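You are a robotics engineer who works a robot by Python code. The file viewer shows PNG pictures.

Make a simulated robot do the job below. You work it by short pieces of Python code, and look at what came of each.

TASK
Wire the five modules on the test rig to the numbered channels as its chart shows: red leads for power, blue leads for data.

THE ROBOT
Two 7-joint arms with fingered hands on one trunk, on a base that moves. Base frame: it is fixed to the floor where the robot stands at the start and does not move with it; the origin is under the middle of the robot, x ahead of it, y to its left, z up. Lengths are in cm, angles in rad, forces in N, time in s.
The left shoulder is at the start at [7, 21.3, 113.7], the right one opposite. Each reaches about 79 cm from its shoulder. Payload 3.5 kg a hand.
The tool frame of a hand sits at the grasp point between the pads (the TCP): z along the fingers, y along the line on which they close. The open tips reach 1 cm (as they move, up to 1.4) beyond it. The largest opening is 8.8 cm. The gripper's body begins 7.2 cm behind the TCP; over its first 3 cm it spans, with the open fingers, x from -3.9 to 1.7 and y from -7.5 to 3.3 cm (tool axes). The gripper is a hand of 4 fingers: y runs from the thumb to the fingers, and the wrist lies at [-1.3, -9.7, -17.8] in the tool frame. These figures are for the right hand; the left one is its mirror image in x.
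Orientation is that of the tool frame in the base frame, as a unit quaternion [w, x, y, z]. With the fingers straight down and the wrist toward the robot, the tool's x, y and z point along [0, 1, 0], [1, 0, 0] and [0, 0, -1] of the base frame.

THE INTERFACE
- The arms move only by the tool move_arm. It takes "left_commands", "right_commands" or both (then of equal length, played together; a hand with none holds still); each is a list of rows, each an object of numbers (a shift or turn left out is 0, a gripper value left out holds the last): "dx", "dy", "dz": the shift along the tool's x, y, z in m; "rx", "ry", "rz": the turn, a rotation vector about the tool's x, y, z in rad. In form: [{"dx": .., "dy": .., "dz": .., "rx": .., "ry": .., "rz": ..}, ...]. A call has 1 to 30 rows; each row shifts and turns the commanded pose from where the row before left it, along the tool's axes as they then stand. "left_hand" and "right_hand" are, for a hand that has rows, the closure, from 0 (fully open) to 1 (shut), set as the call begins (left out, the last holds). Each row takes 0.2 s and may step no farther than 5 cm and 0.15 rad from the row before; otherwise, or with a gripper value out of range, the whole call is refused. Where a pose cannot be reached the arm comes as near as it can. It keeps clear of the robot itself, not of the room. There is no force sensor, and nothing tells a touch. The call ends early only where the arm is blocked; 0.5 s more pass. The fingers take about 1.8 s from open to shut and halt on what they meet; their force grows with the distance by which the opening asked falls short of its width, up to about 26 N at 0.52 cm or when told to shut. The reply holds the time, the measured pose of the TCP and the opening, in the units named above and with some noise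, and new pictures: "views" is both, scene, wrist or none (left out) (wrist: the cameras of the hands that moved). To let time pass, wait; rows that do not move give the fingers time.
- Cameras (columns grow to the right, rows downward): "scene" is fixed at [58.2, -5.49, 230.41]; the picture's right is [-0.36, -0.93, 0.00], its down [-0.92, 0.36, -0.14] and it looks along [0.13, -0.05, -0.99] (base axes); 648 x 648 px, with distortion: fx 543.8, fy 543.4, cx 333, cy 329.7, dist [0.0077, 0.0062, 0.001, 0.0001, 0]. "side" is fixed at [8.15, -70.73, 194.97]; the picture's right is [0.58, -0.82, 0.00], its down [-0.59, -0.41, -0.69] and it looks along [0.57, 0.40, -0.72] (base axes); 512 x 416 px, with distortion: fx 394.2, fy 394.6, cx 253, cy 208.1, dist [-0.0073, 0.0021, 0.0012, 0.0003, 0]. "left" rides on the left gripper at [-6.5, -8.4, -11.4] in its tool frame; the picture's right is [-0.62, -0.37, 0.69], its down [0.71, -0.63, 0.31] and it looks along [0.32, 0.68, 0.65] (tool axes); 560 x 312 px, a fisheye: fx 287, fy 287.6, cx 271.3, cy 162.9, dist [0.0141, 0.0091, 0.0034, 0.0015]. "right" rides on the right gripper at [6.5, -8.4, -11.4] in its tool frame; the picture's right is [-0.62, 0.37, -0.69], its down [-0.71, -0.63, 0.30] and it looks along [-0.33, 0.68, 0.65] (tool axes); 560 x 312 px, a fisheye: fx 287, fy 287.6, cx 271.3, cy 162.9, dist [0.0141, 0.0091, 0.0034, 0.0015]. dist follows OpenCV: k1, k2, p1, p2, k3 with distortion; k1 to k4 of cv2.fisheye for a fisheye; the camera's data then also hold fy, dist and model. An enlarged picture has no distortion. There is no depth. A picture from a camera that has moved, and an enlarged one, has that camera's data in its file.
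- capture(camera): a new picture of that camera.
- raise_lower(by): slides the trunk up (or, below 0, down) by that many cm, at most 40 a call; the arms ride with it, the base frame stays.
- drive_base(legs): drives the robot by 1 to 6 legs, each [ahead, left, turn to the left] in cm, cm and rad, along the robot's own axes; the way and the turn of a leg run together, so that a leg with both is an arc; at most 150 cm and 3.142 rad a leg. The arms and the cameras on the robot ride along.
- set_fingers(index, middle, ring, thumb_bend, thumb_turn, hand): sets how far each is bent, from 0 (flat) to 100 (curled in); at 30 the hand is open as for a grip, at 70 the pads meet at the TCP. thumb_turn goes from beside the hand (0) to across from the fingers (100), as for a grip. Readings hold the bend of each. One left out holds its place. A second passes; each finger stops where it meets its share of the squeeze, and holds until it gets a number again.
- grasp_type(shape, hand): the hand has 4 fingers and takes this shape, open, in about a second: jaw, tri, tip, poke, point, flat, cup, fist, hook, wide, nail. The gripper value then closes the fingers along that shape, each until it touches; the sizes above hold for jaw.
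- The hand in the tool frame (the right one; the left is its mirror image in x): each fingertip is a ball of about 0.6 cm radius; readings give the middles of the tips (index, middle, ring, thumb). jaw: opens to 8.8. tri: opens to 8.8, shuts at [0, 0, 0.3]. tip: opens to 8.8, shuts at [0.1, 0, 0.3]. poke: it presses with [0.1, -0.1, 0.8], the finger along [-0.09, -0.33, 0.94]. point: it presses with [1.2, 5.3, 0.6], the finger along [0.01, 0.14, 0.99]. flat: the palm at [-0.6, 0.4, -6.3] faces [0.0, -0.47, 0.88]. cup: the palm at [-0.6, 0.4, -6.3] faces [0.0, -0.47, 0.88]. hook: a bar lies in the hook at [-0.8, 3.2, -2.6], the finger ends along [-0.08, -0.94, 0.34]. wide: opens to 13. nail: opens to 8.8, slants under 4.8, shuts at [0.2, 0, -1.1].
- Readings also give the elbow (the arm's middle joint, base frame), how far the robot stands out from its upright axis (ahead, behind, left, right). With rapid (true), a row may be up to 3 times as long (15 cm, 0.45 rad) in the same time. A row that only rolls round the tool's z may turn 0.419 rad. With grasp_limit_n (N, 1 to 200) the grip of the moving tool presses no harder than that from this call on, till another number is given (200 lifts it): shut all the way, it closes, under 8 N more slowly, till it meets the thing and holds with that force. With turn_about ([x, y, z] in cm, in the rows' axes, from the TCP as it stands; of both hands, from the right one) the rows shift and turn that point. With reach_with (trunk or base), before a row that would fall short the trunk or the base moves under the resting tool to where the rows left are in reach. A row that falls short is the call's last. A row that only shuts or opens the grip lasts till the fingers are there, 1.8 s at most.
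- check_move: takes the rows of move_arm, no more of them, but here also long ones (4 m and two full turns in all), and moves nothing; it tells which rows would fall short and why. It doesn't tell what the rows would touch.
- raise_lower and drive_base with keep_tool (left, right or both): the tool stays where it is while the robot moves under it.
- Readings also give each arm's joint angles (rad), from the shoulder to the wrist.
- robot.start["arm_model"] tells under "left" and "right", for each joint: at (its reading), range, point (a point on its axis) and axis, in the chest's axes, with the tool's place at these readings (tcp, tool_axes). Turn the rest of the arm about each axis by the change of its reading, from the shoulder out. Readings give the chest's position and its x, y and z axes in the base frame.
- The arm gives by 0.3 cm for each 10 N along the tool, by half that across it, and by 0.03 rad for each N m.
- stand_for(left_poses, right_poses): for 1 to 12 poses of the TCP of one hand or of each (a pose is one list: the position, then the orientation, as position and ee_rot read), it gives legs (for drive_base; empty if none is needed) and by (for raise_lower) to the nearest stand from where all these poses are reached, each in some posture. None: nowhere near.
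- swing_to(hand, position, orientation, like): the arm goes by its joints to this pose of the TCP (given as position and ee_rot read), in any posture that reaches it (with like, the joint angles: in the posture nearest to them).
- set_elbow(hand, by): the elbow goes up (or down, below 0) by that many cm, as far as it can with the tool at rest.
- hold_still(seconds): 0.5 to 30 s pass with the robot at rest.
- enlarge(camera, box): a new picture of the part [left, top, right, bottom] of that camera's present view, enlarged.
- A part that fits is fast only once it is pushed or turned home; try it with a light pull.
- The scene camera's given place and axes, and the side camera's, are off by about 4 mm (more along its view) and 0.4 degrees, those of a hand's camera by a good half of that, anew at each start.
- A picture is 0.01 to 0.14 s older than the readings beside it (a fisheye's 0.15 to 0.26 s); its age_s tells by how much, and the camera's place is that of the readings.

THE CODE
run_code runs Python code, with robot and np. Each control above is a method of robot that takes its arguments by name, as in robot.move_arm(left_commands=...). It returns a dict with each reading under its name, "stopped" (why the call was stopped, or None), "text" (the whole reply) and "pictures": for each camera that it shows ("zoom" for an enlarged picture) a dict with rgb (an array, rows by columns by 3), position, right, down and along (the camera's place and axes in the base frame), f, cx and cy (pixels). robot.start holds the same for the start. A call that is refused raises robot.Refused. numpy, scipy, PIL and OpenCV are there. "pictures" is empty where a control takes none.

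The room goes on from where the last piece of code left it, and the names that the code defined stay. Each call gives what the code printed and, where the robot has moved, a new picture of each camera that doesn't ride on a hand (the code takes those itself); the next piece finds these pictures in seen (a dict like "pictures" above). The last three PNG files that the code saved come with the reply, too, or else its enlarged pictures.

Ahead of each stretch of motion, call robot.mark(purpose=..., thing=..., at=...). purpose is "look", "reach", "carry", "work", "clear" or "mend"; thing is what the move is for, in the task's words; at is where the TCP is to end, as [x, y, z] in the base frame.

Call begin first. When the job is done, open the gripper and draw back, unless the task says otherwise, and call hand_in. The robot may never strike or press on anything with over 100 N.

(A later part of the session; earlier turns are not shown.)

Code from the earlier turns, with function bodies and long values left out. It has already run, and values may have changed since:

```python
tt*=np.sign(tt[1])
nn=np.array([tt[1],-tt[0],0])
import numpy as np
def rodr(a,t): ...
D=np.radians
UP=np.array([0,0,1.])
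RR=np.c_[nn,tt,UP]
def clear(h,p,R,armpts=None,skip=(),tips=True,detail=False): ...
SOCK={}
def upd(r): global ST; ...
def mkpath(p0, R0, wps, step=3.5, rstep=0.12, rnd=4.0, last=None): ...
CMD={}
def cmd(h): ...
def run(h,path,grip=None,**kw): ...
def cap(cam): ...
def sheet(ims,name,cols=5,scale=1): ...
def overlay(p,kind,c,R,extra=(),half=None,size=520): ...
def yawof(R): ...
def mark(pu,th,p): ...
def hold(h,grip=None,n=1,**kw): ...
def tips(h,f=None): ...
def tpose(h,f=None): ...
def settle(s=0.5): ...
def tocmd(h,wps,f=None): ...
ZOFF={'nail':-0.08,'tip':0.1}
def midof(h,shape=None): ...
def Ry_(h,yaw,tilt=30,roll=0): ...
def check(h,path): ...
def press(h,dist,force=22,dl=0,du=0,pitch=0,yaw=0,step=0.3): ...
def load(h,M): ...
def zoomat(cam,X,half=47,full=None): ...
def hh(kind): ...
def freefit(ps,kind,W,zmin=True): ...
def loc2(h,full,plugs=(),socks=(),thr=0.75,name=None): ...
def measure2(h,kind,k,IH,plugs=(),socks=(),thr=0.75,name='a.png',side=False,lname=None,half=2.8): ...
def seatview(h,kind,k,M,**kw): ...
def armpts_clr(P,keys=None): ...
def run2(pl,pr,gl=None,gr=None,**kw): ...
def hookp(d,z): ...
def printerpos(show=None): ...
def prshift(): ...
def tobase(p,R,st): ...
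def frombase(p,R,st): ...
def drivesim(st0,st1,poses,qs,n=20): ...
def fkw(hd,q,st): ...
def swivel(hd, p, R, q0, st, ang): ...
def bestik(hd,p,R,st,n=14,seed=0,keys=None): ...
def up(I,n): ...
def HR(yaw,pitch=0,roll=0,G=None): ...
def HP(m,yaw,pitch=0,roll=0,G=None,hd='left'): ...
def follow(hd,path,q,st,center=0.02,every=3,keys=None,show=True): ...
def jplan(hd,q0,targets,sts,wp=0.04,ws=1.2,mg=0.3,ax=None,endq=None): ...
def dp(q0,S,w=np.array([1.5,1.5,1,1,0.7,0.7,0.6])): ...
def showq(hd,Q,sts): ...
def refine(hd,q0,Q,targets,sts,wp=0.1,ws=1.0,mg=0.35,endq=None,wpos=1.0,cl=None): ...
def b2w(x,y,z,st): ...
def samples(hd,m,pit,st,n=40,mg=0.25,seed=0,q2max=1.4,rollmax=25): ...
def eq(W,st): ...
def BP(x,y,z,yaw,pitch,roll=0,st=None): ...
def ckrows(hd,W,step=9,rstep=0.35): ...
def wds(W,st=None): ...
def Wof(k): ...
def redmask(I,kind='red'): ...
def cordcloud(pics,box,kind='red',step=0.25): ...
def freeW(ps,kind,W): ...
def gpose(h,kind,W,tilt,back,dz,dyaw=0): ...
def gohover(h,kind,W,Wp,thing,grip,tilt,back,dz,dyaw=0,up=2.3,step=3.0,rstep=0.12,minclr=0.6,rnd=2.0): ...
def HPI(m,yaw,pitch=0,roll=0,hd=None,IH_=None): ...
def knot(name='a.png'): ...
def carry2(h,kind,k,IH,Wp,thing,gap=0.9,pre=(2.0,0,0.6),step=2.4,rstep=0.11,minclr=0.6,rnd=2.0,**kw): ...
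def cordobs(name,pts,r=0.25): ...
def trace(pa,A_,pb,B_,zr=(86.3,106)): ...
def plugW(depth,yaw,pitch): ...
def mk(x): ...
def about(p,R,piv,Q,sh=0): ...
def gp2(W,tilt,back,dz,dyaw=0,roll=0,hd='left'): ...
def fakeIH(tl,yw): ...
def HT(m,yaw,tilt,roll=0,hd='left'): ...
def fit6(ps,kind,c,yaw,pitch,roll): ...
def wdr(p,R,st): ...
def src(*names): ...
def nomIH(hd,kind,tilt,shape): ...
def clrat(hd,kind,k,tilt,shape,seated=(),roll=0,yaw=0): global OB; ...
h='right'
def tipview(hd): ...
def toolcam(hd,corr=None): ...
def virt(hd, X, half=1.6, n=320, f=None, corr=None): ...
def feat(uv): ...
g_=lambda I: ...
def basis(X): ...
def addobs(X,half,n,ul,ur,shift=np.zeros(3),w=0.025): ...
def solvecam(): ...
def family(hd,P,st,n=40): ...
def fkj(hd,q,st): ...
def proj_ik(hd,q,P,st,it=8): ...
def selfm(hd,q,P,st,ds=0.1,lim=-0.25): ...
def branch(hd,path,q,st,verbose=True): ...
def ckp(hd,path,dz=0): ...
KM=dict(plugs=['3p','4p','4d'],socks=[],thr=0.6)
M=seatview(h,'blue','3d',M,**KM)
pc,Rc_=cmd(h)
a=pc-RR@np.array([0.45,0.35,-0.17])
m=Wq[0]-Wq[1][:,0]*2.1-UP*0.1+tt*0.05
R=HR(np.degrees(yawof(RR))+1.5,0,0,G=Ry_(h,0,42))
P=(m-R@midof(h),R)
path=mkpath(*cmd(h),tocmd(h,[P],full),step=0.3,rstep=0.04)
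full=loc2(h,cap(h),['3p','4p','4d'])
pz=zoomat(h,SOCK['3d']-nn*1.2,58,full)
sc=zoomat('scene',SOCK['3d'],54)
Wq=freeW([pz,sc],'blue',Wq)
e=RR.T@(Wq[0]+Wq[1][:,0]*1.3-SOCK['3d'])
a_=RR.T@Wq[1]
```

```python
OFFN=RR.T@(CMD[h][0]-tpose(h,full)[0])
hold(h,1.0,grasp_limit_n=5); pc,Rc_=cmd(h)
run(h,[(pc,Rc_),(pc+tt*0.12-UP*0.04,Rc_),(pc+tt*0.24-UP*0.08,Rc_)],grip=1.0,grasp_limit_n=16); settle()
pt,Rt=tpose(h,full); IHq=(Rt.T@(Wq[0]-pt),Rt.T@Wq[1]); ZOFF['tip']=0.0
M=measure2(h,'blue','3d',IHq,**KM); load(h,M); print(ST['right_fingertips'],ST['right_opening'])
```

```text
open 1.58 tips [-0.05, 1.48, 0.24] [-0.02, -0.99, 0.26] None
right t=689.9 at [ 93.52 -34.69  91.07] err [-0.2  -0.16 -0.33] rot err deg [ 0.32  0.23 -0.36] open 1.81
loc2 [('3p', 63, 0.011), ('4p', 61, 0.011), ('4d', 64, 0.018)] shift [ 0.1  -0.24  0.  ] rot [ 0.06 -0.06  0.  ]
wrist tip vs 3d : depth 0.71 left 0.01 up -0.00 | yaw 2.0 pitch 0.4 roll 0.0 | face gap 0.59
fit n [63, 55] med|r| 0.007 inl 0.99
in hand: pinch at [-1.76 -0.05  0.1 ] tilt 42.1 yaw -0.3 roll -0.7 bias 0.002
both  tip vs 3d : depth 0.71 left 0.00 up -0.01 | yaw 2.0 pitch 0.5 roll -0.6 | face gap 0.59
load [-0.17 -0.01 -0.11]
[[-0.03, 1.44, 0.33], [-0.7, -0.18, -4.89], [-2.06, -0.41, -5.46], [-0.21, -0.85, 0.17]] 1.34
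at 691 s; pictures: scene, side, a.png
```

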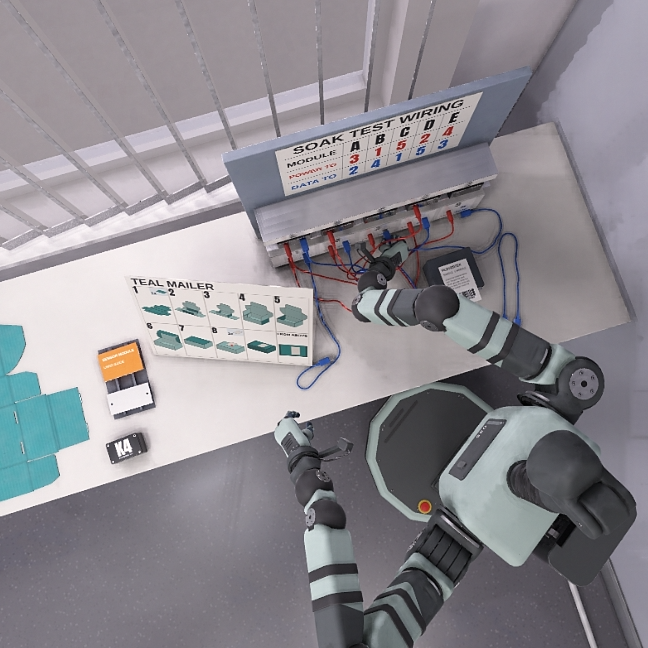

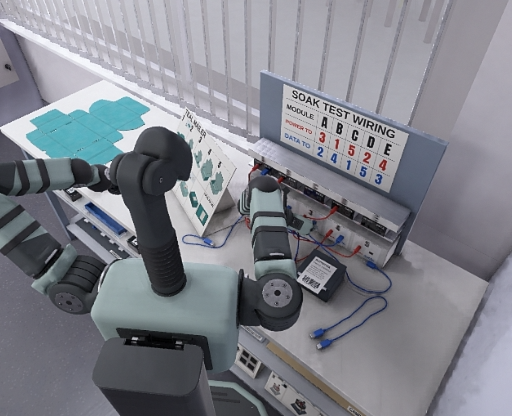

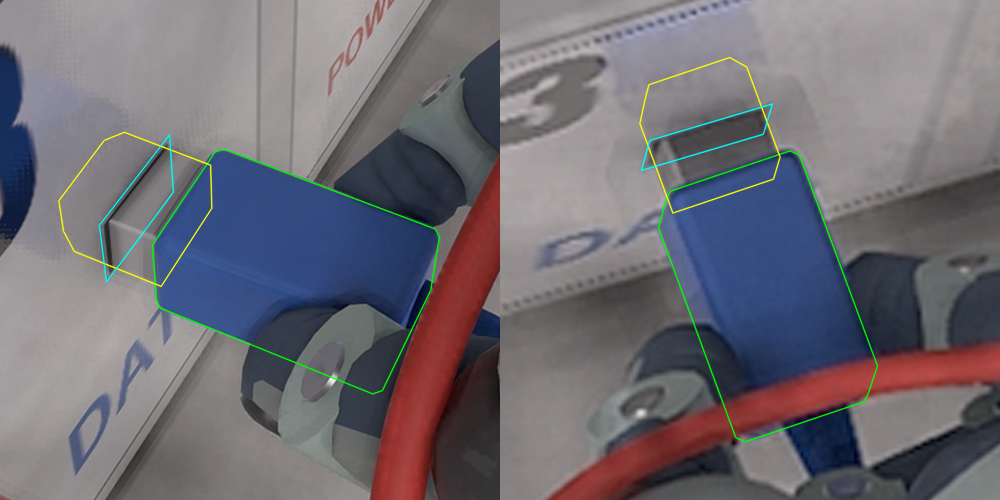

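```python
mark('work','plug into 3d',cmd(h)[0]+nn*0.7)
press(h,1.25,force=22,dl=0.22,du=0.0)
M=seatview(h,'blue','3d',M,**KM); print(ST['right_fingertips'],ST['right_opening'])
```

```text
right t=692.6 at [ 94.23 -34.54  91.27] err [-0.76 -0.13 -0.13] rot err deg [-0.1   0.24 -0.52] open 1.32
loc2 [('3p', 63, 0.018), ('4p', 56, 0.009), ('4d', 64, 0.024)] shift [ 0.2  -0.24 -0.05] rot [ 0.04 -0.19  0.01]
wrist tip vs 3d : depth 0.78 left 0.04 up -0.00 | yaw 5.4 pitch 1.7 roll -0.1 | face gap 0.51
fit n [64, 58] med|r| 0.010 inl 0.91
in hand: pinch at [-1.55 -0.09  0.15] tilt 40.8 yaw -3.8 roll -1.6 bias -0.005
both  tip vs 3d : depth 0.78 left 0.05 up 0.02 | yaw 5.1 pitch 1.3 roll -1.7 | face gap 0.52
load [ 0.78  0.18 -0.16]
{'table': 4.5, 'rig': 1.5, 'printer': 5.6, 'rigtop': 4.9, 'mod1': 4.4, 'mod2': 5.3, 'plugBp': 4.7, 'plug4p': 2.9, 'plug3p': 0.5, 'cordR4_0': 4.8, 'cordR4_1': 3.2, 'cordR4_2': 3.3, 'cordR5_0': 3.5, 'cordR5_1': 4.7, 'cordR2_1': 4.8, 'cordR2_2': 2.6, 'cordR2_3': 0.6, 'cordR2_4': -1.0, 'cordR2_5': -0.9, 'cordR2_6': 1.1, 'cordR3_3': 3.1, 'cordR3_4': 1.5, 'cordR3_5': 1.1, 'cordR3_6': 1.1, 'cordB2_1': 4.9, 'cordB2_2': 0.7, 'cordB2_3': 0.7, 'cordB2_4': 2.4}
[[0.07, 1.6, 0.3], [-0.7, -0.18, -4.89], [-2.06, -0.41, -5.46], [-0.44, -0.67, 0.08]] 1.32
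at 693 s; pictures: scene, side, a.png
```

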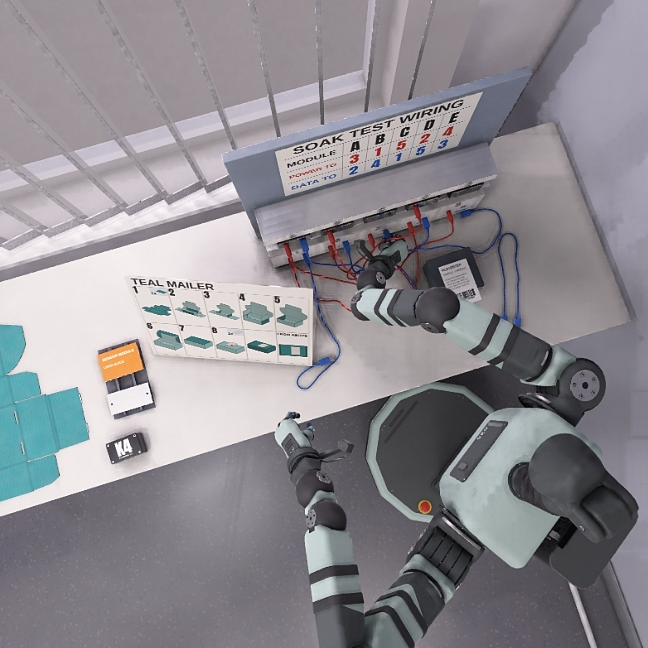

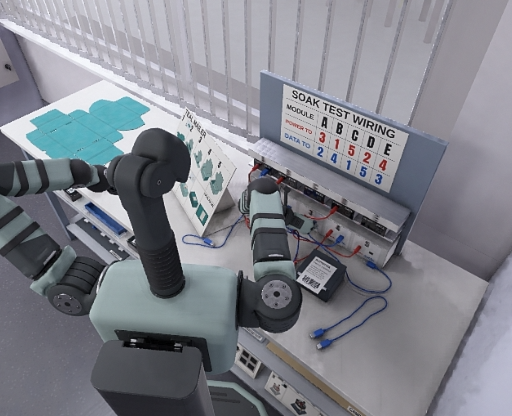

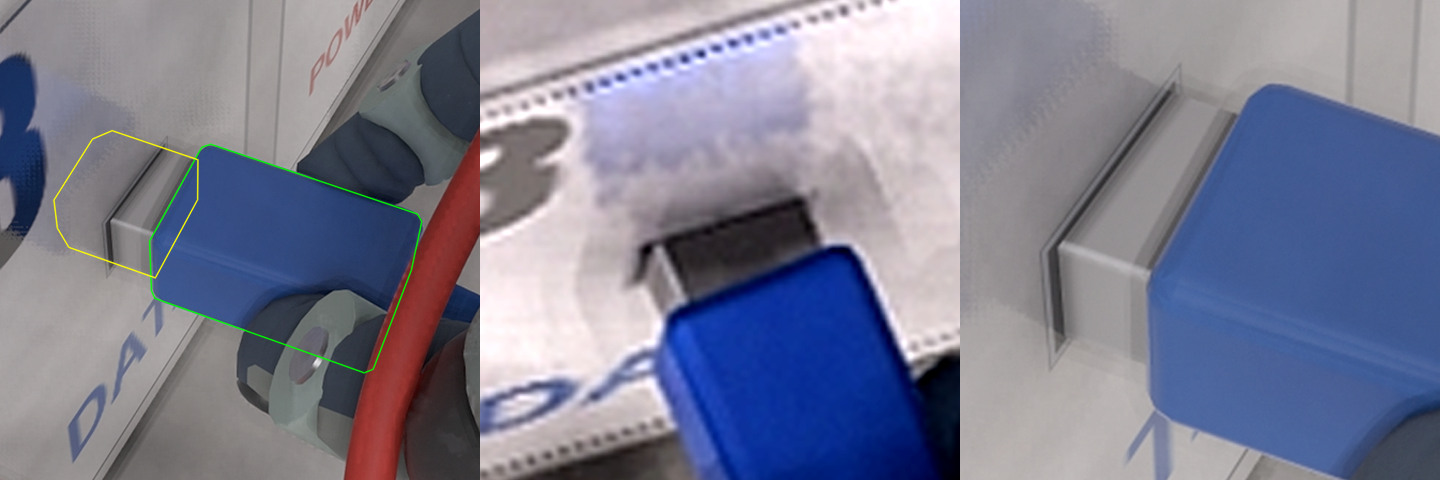

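```python
pt,Rt=tpose(h,M['full']); pc,Rc_=cmd(h)
free=pc-RR@OFFN+Rc_@midof(h); print('unloaded mid vs socket',RR.T@(free-SOCK['3d']),'actual',RR.T@(pt+Rt@midof(h)-SOCK['3d']))
e=RR.T@(free-SOCK['3d']); sh_=np.array([-0.52-1.6-e[0],0.03-e[1],0.05-e[2]]); print(sh_)
a=pc+RR@sh_; mark('mend','blue lead for 3 DATA',a)
run(h,[(pc+RR@(sh_*np.array([0.6,0.2,0.5])),Rc_),(pc+RR@(sh_*np.array([1,0.7,1])),Rc_),(a,Rc_)],grip=0.862,grasp_limit_n=200); settle()
M=seatview(h,'blue','3d',M,**KM); print(ST['right_fingertips'],ST['right_opening'])
```

```text
unloaded mid vs socket [-1.28  0.35 -0.05] actual [-2.06  0.17  0.11]
[-0.84 -0.32  0.1 ]
right t=694.2 at [ 94.1  -34.53  91.31] err [-0.03  0.13 -0.19] rot err deg [ 0.19 -0.13 -0.04] open 1.1
loc2 [('3p', 62, 0.014), ('4p', 59, 0.01), ('4d', 64, 0.018)] shift [ 0.1  -0.23 -0.04] rot [ 0.02 -0.07  0.02]
wrist tip vs 3d : depth 0.77 left 0.12 up 0.12 | yaw 5.0 pitch 2.0 roll 0.0 | face gap 0.53
fit n [62, 56] med|r| 0.007 inl 0.97
in hand: pinch at [-1.71  0.03  0.18] tilt 41.4 yaw -2.2 roll -1.4 bias -0.000
both  tip vs 3d : depth 0.79 left 0.04 up 0.01 | yaw 4.0 pitch 1.0 roll -1.3 | face gap 0.51
load [ 0.11 -0.04 -0.08]
{'table': 4.5, 'rig': 1.6, 'printer': 5.4, 'rigtop': 5.2, 'mod1': 4.7, 'mod2': 5.5, 'plugBp': 5.0, 'plug4p': 2.8, 'plug3p': 0.6, 'cordR4_0': 5.0, 'cordR4_1': 3.4, 'cordR4_2': 3.4, 'cordR5_0': 3.4, 'cordR5_1': 4.5, 'cordR2_1': 4.7, 'cordR2_2': 2.4, 'cordR2_3': 0.5, 'cordR2_4': -1.0, 'cordR2_5': -0.7, 'cordR2_6': 1.2, 'cordR3_3': 3.0, 'cordR3_4': 1.4, 'cordR3_5': 0.9, 'cordR3_6': 1.0, 'cordB2_1': 4.8, 'cordB2_2': 0.6, 'cordB2_3': 0.7, 'cordB2_4': 2.4}
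[[0.02, 1.46, 0.34], [-0.77, -0.31, -4.41], [-2.09, -0.52, -4.99], [-0.09, -1.04, 0.29]] 1.12
at 695 s; pictures: scene, side, a.png
```

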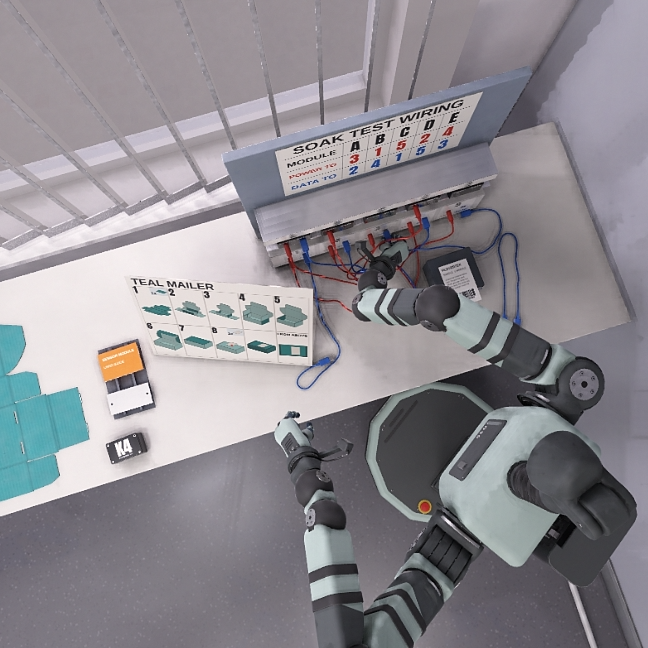

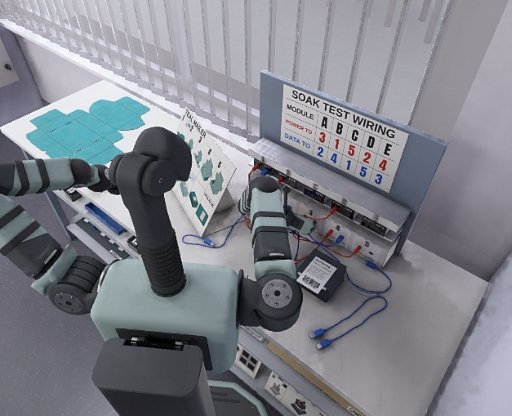

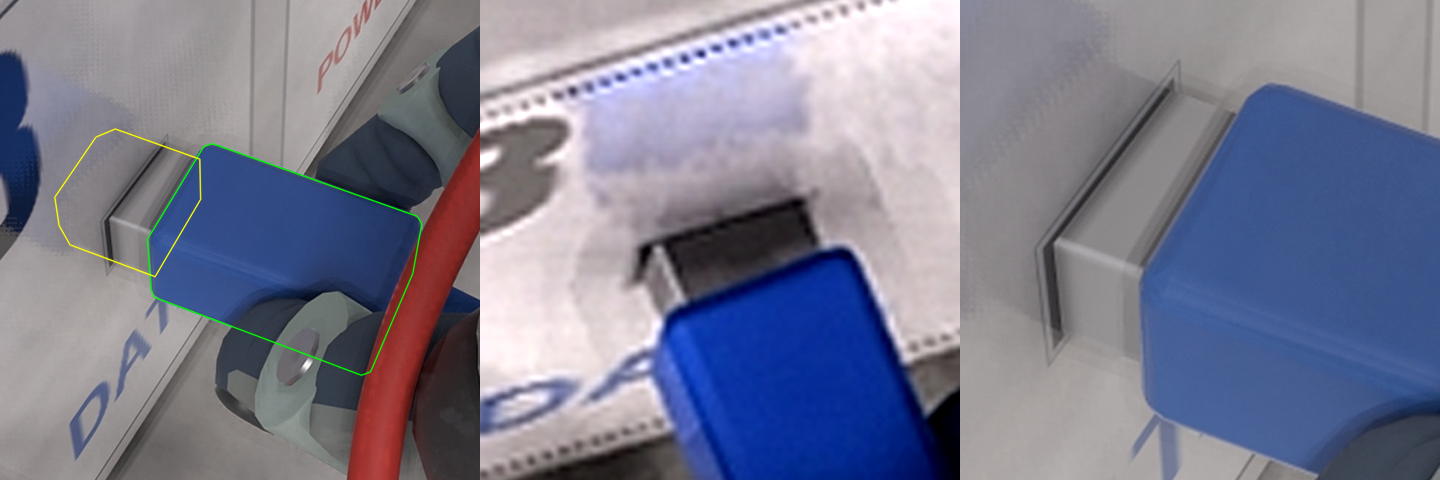

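```python
pc,Rc_=cmd(h); run(h,[(pc+tt*0.16+UP*0.02,Rc_),(pc+tt*0.32+UP*0.04,Rc_)]); settle()
M=seatview(h,'blue','3d',M,**KM); print(ST['right_fingertips'],ST['right_opening'])
f=cap(h); z=zoomat(h,np.array([93.5,-55.5,86.8]),28,f); z2=zoomat('side',SOCK['5d']-nn*1.5-UP*2,43)
sheet([g_(up(z['rgb'],800)),up(z2['rgb'],800)],'b.png',2)
```

```text
right t=695.6 at [ 94.25 -34.33  91.32] err [ 0.1   0.01 -0.22] rot err deg [ 0.08 -0.13 -0.08] open 1.29
loc2 [('3p', 63, 0.013), ('4p', 59, 0.013), ('4d', 64, 0.014)] shift [ 0.06 -0.15  0.1 ] rot [ 0.15 -0.03 -0.02]
wrist tip vs 3d : depth 0.79 left 0.05 up 0.01 | yaw 1.9 pitch 0.7 roll -0.1 | face gap 0.51
fit n [58, 57] med|r| 0.008 inl 0.95
in hand: pinch at [-1.65  0.01  0.13] tilt 42.4 yaw 0.7 roll -1.3 bias -0.006
both  tip vs 3d : depth 0.78 left 0.02 up -0.00 | yaw 1.0 pitch 0.0 roll -1.2 | face gap 0.52
load [ 0.06  0.07 -0.03]
{'table': 4.5, 'rig': 1.6, 'printer': 5.6, 'rigtop': 5.2, 'mod1': 4.7, 'mod2': 5.5, 'plugBp': 4.8, 'plug4p': 3.0, 'plug3p': 0.4, 'cordR4_0': 4.8, 'cordR4_1': 3.2, 'cordR4_2': 3.2, 'cordR5_0': 3.5, 'cordR5_1': 4.7, 'cordR2_1': 4.9, 'cordR2_2': 2.6, 'cordR2_3': 0.6, 'cordR2_4': -1.0, 'cordR2_5': -0.9, 'cordR2_6': 1.0, 'cordR3_3': 3.2, 'cordR3_4': 1.5, 'cordR3_5': 1.0, 'cordR3_6': 1.0, 'cordB2_1': 5.0, 'cordB2_2': 0.6, 'cordB2_3': 0.6, 'cordB2_4': 2.3}
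[[0.03, 1.57, 0.3], [-0.68, -0.5, -4.31], [-2.12, -0.6, -4.98], [0.0, -0.97, 0.18]] 1.25
at 696 s; pictures: scene, side, a.png, b.png
```

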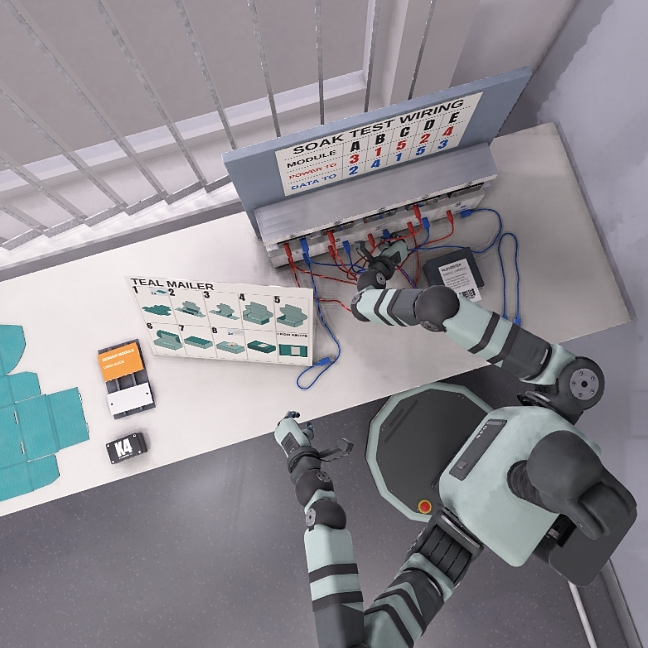

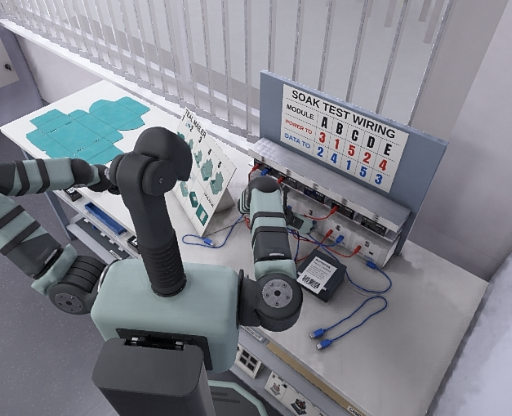

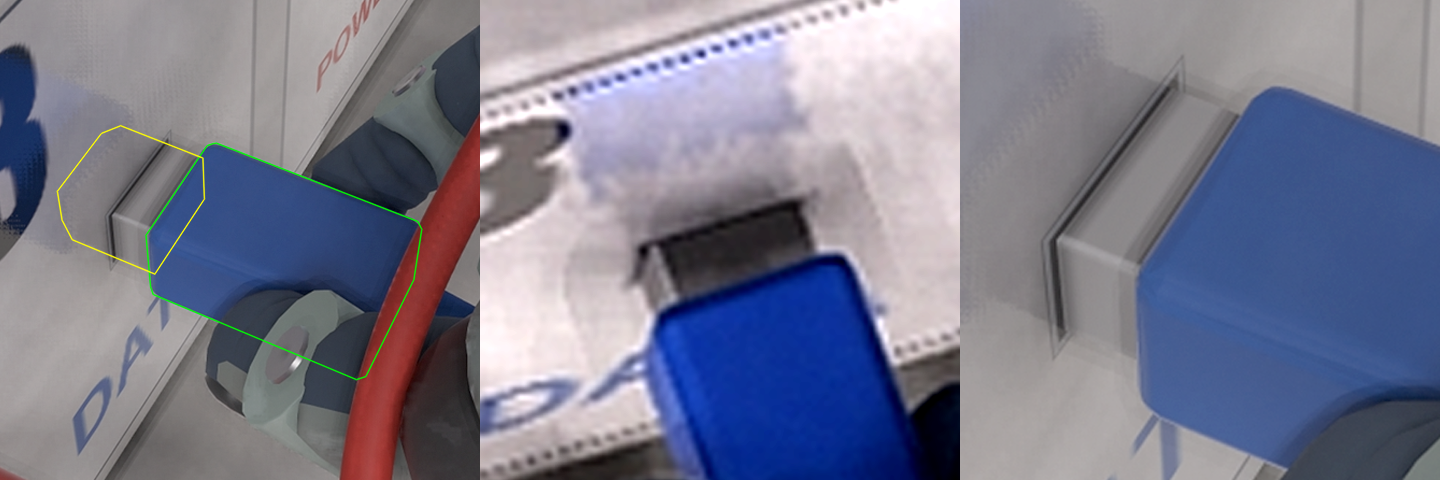

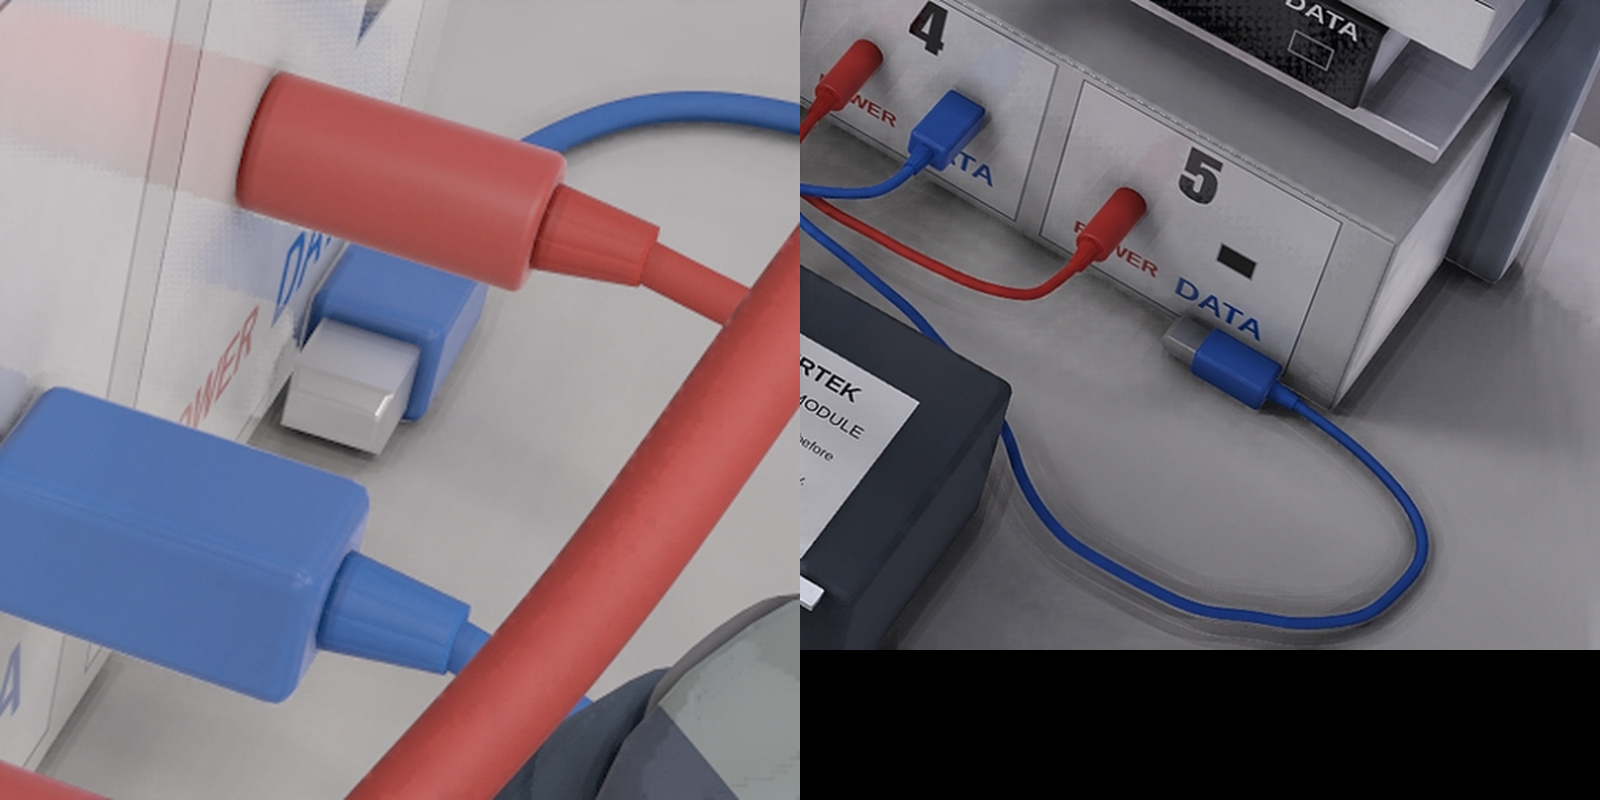

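```python
def press2(h,dist,grip=0.905,dl=0,du=0,step=0.2,wait=2,lim=200):
    pc,Rc_=cmd(h); run(h,[(pc,Rc_)]*wait+mkpath(pc,Rc_,[(pc+nn*dist+tt*dl+UP*du,Rc_)],step=step),grip=grip,grasp_limit_n=lim); settle()
mark('work','plug into 3d',cmd(h)[0]+nn*0.6)
press2(h,0.8,dl=0.32,du=0.0,wait=3)
M=seatview(h,'blue','3d',M,**KM); print(ST['right_fingertips'],ST['right_opening'])
```

```text
right t=698.6 at [ 94.64 -34.27  91.41] err [-0.34 -0.18 -0.13] rot err deg [ 0.02  0.02 -0.22] open 1.08
loc2 [('3p', 63, 0.013), ('4p', 53, 0.014), ('4d', 64, 0.021)] shift [ 0.08 -0.14  0.05] rot [ 0.08 -0.08 -0.01]
wrist tip vs 3d : depth 1.08 left 0.29 up 0.37 | yaw 4.2 pitch 6.9 roll -0.3 | face gap 0.21
fit n [51, 51] med|r| 0.011 inl 0.92
in hand: pinch at [-1.24  0.03  0.32] tilt 40.5 yaw 0.9 roll -1.3 bias -0.008
both  tip vs 3d : depth 0.82 left 0.05 up 0.02 | yaw 0.6 pitch 1.7 roll -1.4 | face gap 0.48
load [ 0.42  0.17 -0.17]
{'table': 4.6, 'rig': 1.2, 'rigtop': 4.7, 'mod1': 4.2, 'mod2': 5.2, 'plugBp': 4.4, 'plug4p': 3.3, 'plug3p': 0.3, 'cordR4_0': 4.4, 'cordR4_1': 3.0, 'cordR4_2': 3.1, 'cordR5_0': 3.9, 'cordR5_1': 5.2, 'cordR2_1': 5.0, 'cordR2_2': 2.8, 'cordR2_3': 0.8, 'cordR2_4': -1.3, 'cordR2_5': -1.2, 'cordR2_6': 1.1, 'cordR3_3': 3.5, 'cordR3_4': 2.0, 'cordR3_5': 1.5, 'cordR3_6': 1.5, 'cordB2_1': 5.3, 'cordB2_2': 1.0, 'cordB2_3': 1.0, 'cordB2_4': 2.4}
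[[0.1, 1.59, 0.37], [-0.67, -0.03, -4.89], [-2.13, -0.33, -5.6], [-0.32, -0.73, 0.16]] 1.08
at 699 s; pictures: scene, side, a.png
```

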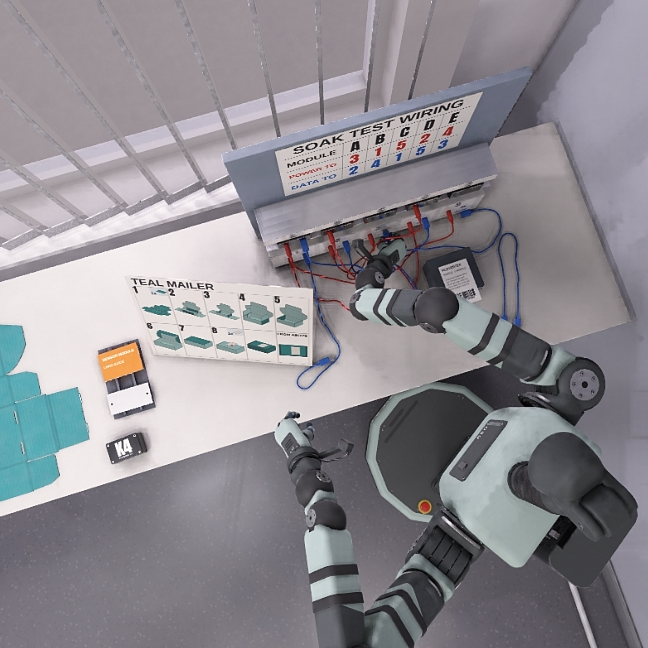

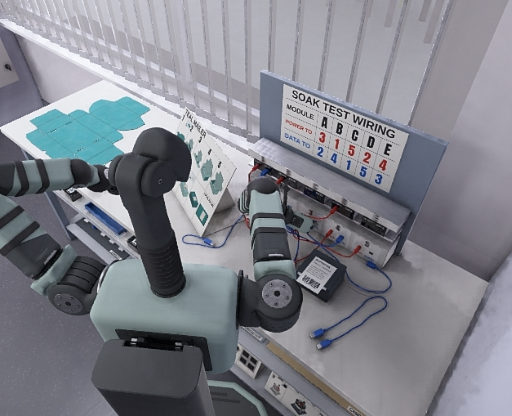

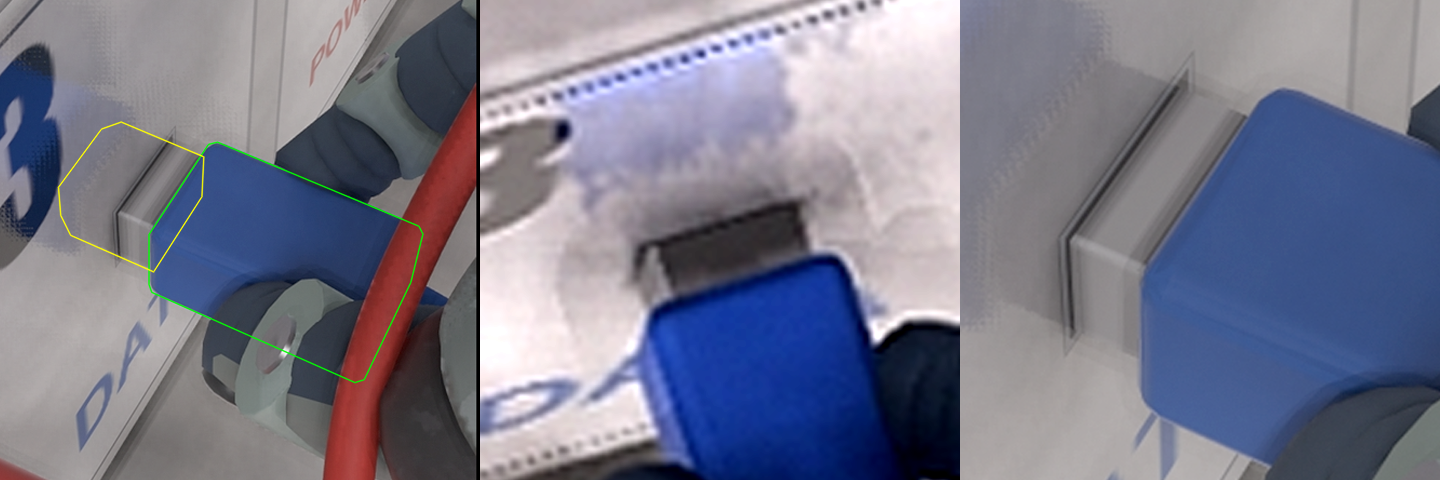

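```python
pc,Rc_=cmd(h); free=pc-RR@OFFN+Rc_@midof(h); e=RR.T@(free-SOCK['3d']); print(e)
tgt=np.array([-0.48-2.25,-0.2,-0.17]); sh_=tgt-e; print(sh_)
mark('mend','blue lead for 3 DATA',pc+RR@sh_)
run(h,[(pc+RR@(sh_*np.array(w)),Rc_) for w in[(0.28,0.3,0),(0.35,0.6,0),(0.6,1,0.4),(1,1,1)]],grip=0.755,grasp_limit_n=5); settle()
full=loc2(h,cap(h),['3p','4p','4d']); pz=zoomat(h,SOCK['3d']-nn*1.2,58,full); pz['dx']=full['dx']; sc=zoomat('scene',SOCK['3d'],54)
Wq=freeW([pz,sc],'blue',M['Wb']); e=RR.T@(Wq[0]+Wq[1][:,0]*1.3-SOCK['3d']); a_=RR.T@Wq[1]; print(e,np.degrees(np.arcsin([a_[1,0],a_[2,0],a_[2,1]])))
print([Wq[1].T@(t-Wq[0]) for t in tips(h,full)],ST['right_fingertips'])
sheet([overlay(p,'blue',*Wq,extra=tips(h,full),size=600,half=3) for p in(pz,sc)],'a.png',2)
```

```text
[-1.32  0.67  0.09]
[-1.41 -0.87 -0.26]
right t=700.2 at [ 93.45 -34.86  91.1 ] err [-0.05 -0.02 -0.18] rot err deg [ 0.19  0.02 -0.03] open 2.14
loc2 [('3p', 63, 0.01), ('4p', 61, 0.012), ('4d', 64, 0.013)] shift [ 0.07 -0.08  0.02] rot [ 0.02 -0.07 -0.  ]
fit n [81, 77] med|r| 0.006 inl 0.98
[ 0.81  0.03 -0.01] [ 3.87  0.27 -1.35]
[array([-2.35, -1.77, -0.37]), array([-2.37,  1.64, -0.08])] [[-0.06, 1.75, 0.47], [-0.68, -0.26, -4.06], [-2.08, -0.53, -4.61], [-0.04, -1.66, 0.22]]
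at 701 s; pictures: scene, side, a.png
```

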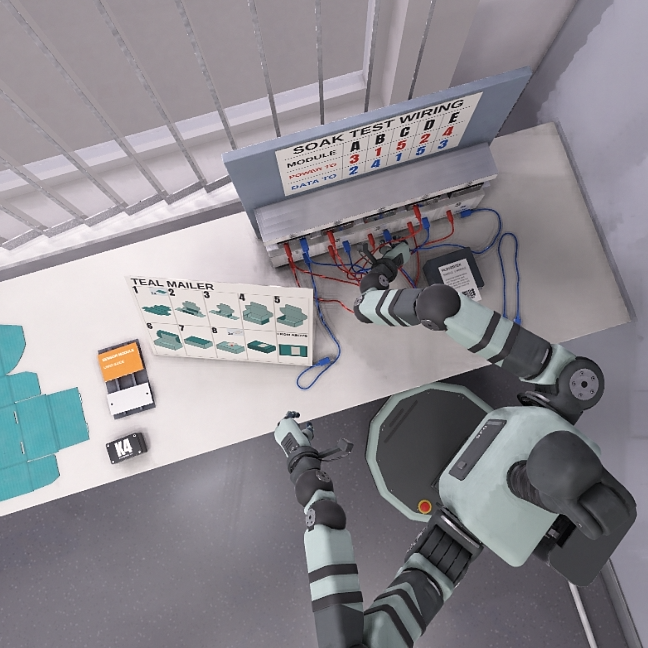

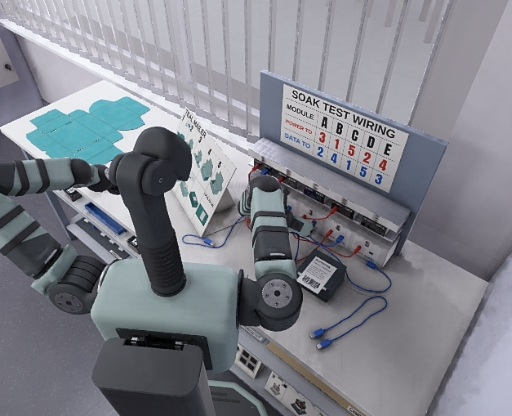

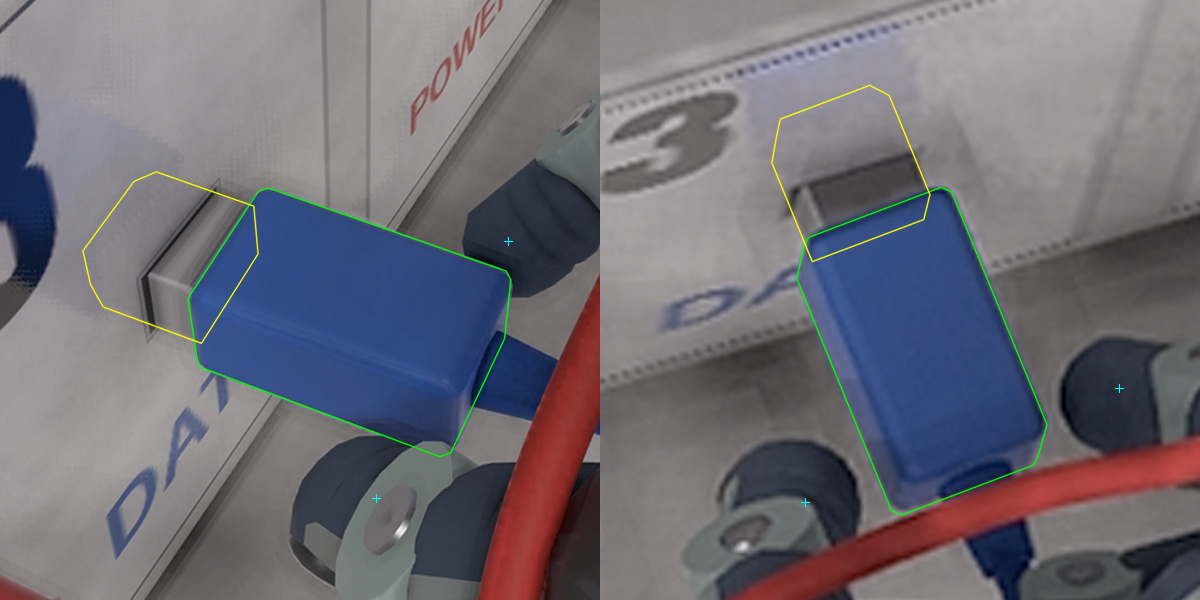

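```python
OFFN=RR.T@(CMD[h][0]-tpose(h,full)[0]); print(OFFN)
hold(h,1.0,grasp_limit_n=5); pc,Rc_=cmd(h)
run(h,[(pc+nn*0.05,Rc_),(pc+tt*0.14+nn*0.1,Rc_),(pc+tt*0.28+nn*0.15,Rc_),(pc+tt*0.28+nn*0.15,Rc_)],grip=1.0,grasp_limit_n=23); settle()
pt,Rt=tpose(h,full); IHq=(Rt.T@(Wq[0]-pt),Rt.T@Wq[1])
M=measure2(h,'blue','3d',IHq,**KM); load(h,M); print(ST['right_fingertips'],ST['right_opening'])
```

```text
[-0.05  0.15  0.11]
open 0.8 tips [0.12, 1.07, 0.4] [-0.01, -1.35, 0.3] None
right t=703.0 at [ 93.42 -34.68  91.05] err [-0.25 -0.1  -0.23] rot err deg [ 0.07  0.13 -0.33] open 0.64
loc2 [('3p', 62, 0.013), ('4p', 61, 0.012), ('4d', 64, 0.019)] shift [ 0.1  -0.21  0.05] rot [ 0.12 -0.07 -0.02]
wrist tip vs 3d : depth 0.81 left 0.01 up -0.02 | yaw 1.1 pitch -0.0 roll -0.2 | face gap 0.49
fit n [68, 65] med|r| 0.006 inl 0.96
in hand: pinch at [-2.28 -0.01 -0.13] tilt 42.3 yaw 0.4 roll -0.8 bias 0.000
both  tip vs 3d : depth 0.81 left 0.02 up -0.01 | yaw 1.0 pitch -0.1 roll -0.8 | face gap 0.49
load [ 0.1   0.11 -0.01]
[[0.01, 1.12, 0.46], [-0.75, -0.26, -4.91], [-2.11, -0.35, -5.5], [0.06, -1.14, 0.22]] 0.64
at 704 s; pictures: scene, side, a.png
```

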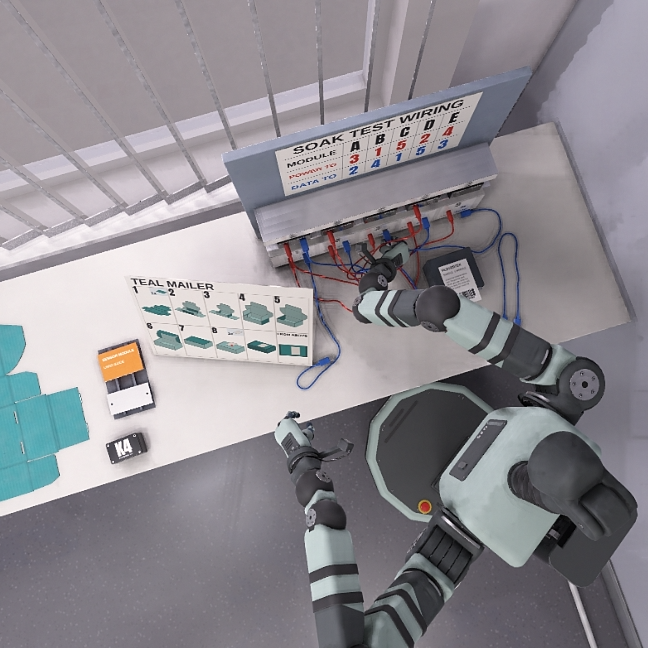

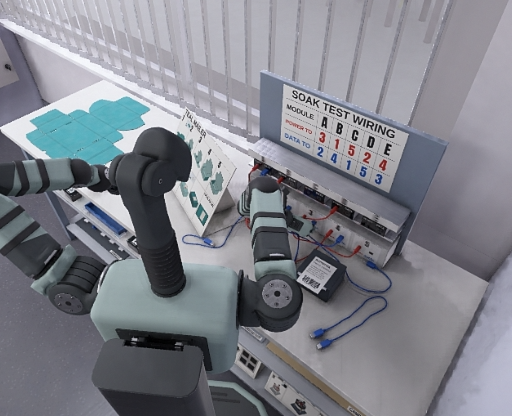

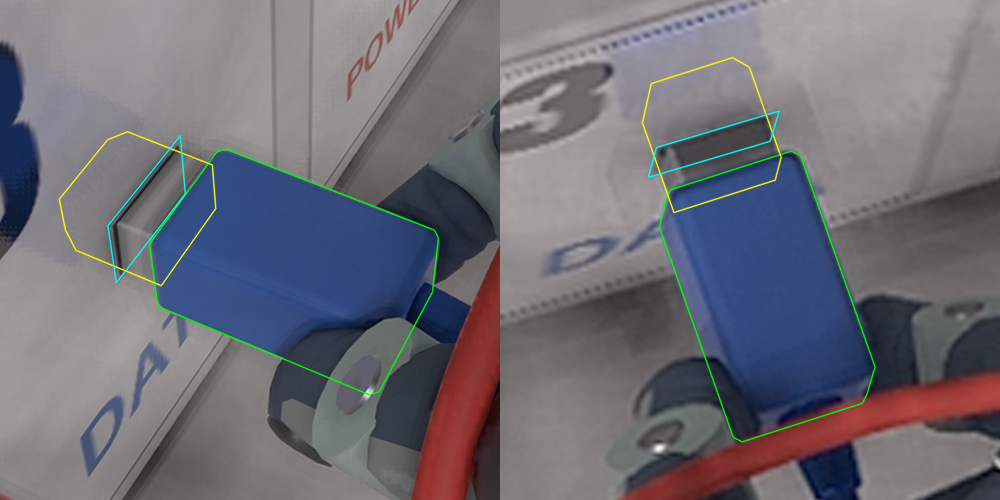

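```python
mark('work','plug into 3d',cmd(h)[0]+nn*0.5)
press2(h,1.0,grip=1.0,dl=0.33,du=-0.08,wait=0,lim=23,step=0.25)
M=seatview(h,'blue','3d',M,**KM); print(ST['right_fingertips'],ST['right_opening'])
```

```text
right t=705.1 at [ 94.07 -34.51  91.05] err [-0.63 -0.18 -0.15] rot err deg [ 0.05  0.38 -0.59] open 0.7
loc2 [('3p', 62, 0.014), ('4p', 60, 0.012), ('4d', 64, 0.016)] shift [ 0.11 -0.15  0.01] rot [ 0.03 -0.1   0.  ]
wrist tip vs 3d : depth 0.86 left 0.01 up -0.00 | yaw -0.0 pitch 2.4 roll -0.1 | face gap 0.44
fit n [68, 58] med|r| 0.006 inl 1.00
in hand: pinch at [-1.87 -0.05 -0.07] tilt 40.3 yaw 1.8 roll -1.4 bias -0.001
both  tip vs 3d : depth 0.86 left 0.01 up -0.01 | yaw -0.6 pitch 1.6 roll -1.4 | face gap 0.44
load [ 0.65  0.2  -0.05]
{'table': 4.2, 'rig': 1.8, 'printer': 5.5, 'rigtop': 5.1, 'mod1': 4.6, 'mod2': 5.5, 'plugBp': 4.7, 'plug4p': 2.8, 'plug3p': 0.4, 'cordR4_0': 4.7, 'cordR4_1': 3.1, 'cordR4_2': 3.1, 'cordR5_0': 3.3, 'cordR5_1': 4.5, 'cordR2_1': 5.0, 'cordR2_2': 2.7, 'cordR2_3': 0.6, 'cordR2_4': -1.1, 'cordR2_5': -0.7, 'cordR2_6': 0.9, 'cordR3_3': 3.0, 'cordR3_4': 1.3, 'cordR3_5': 0.7, 'cordR3_6': 0.7, 'cordB2_1': 4.9, 'cordB2_2': 0.4, 'cordB2_3': 0.4, 'cordB2_4': 2.1}
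[[-0.03, 1.27, 0.45], [-0.75, -0.26, -4.91], [-2.11, -0.35, -5.5], [-0.33, -0.91, 0.17]] 0.7
at 706 s; pictures: scene, side, a.png
```

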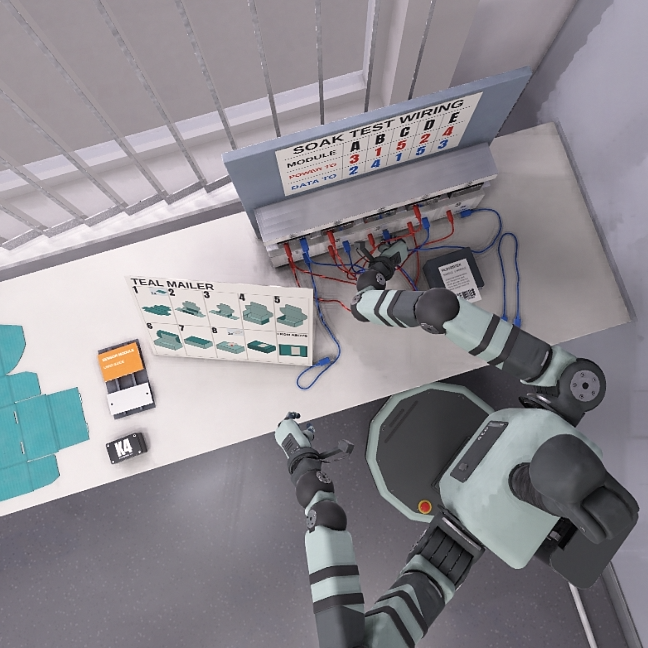

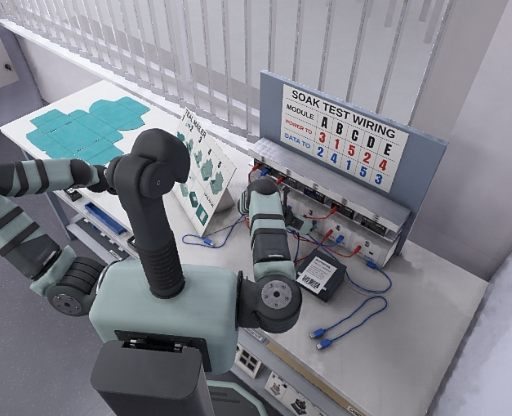

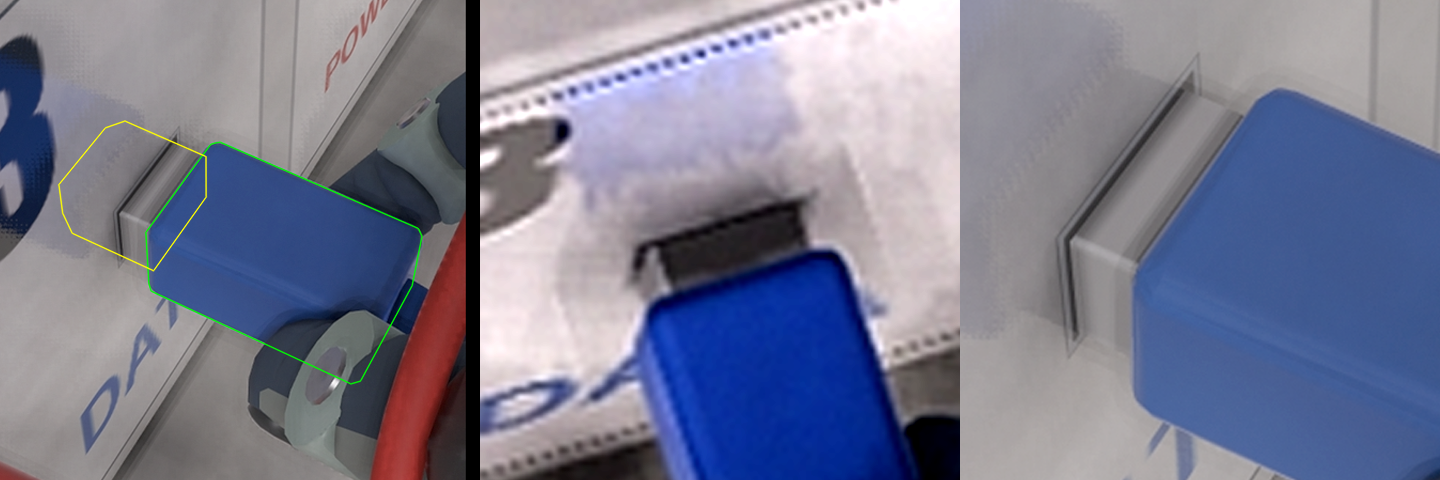

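```python
pc,Rc_=cmd(h); piv=pc+Rc_@midof(h); path=[]
for t,(dn,dl,du,ro) in enumerate([(0.08,0.0,0.06,0.7),(0.16,0.0,0.12,1.4),(0.24,0.03,0.12,1.6),(0.32,0.06,0.1,1.6)]):
    Q=rodr(nn,D(ro)); path.append((piv+nn*dn+tt*dl+UP*du+Q@(pc-piv),Q@Rc_))
run(h,path,grip=1.0,grasp_limit_n=25); settle()
M=seatview(h,'blue','3d',M,**KM); print(ST['right_fingertips'],ST['right_opening'])
```

```text
right t=706.9 at [ 94.39 -34.49  91.09] err [-0.63 -0.19 -0.21] rot err deg [-0.27  0.49 -0.7 ] open 0.65
loc2 [('3p', 63, 0.016), ('4p', 61, 0.012), ('4d', 64, 0.019)] shift [ 0.18 -0.2   0.06] rot [ 0.16 -0.14 -0.  ]
wrist tip vs 3d : depth 1.23 left 0.03 up 0.00 | yaw 0.5 pitch 1.7 roll 1.1 | face gap 0.07
fit n [68, 56] med|r| 0.008 inl 0.98
in hand: pinch at [-1.84 -0.02 -0.06] tilt 41.7 yaw 1.6 roll -1.7 bias -0.005
both  tip vs 3d : depth 1.23 left 0.01 up -0.03 | yaw -0.5 pitch 0.1 roll -0.5 | face gap 0.07
load [ 0.56  0.2  -0.02]
{'table': 4.3, 'rig': 1.4, 'printer': 5.6, 'rigtop': 4.7, 'mod1': 4.2, 'mod2': 5.0, 'plugBp': 4.9, 'plug4p': 2.8, 'plug3p': 0.4, 'cordR4_0': 4.7, 'cordR4_1': 3.3, 'cordR4_2': 3.3, 'cordR5_0': 3.4, 'cordR5_1': 4.7, 'cordR2_1': 5.0, 'cordR2_2': 2.8, 'cordR2_3': 0.8, 'cordR2_4': -0.9, 'cordR2_5': -0.9, 'cordR2_6': 1.0, 'cordR3_3': 3.1, 'cordR3_4': 1.5, 'cordR3_5': 1.0, 'cordR3_6': 1.1, 'cordB2_1': 5.0, 'cordB2_2': 0.6, 'cordB2_3': 0.6, 'cordB2_4': 2.2}
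[[0.05, 1.31, 0.45], [-0.75, -0.26, -4.91], [-2.11, -0.35, -5.5], [-0.29, -0.89, 0.12]] 0.64
at 707 s; pictures: scene, side, a.png
```

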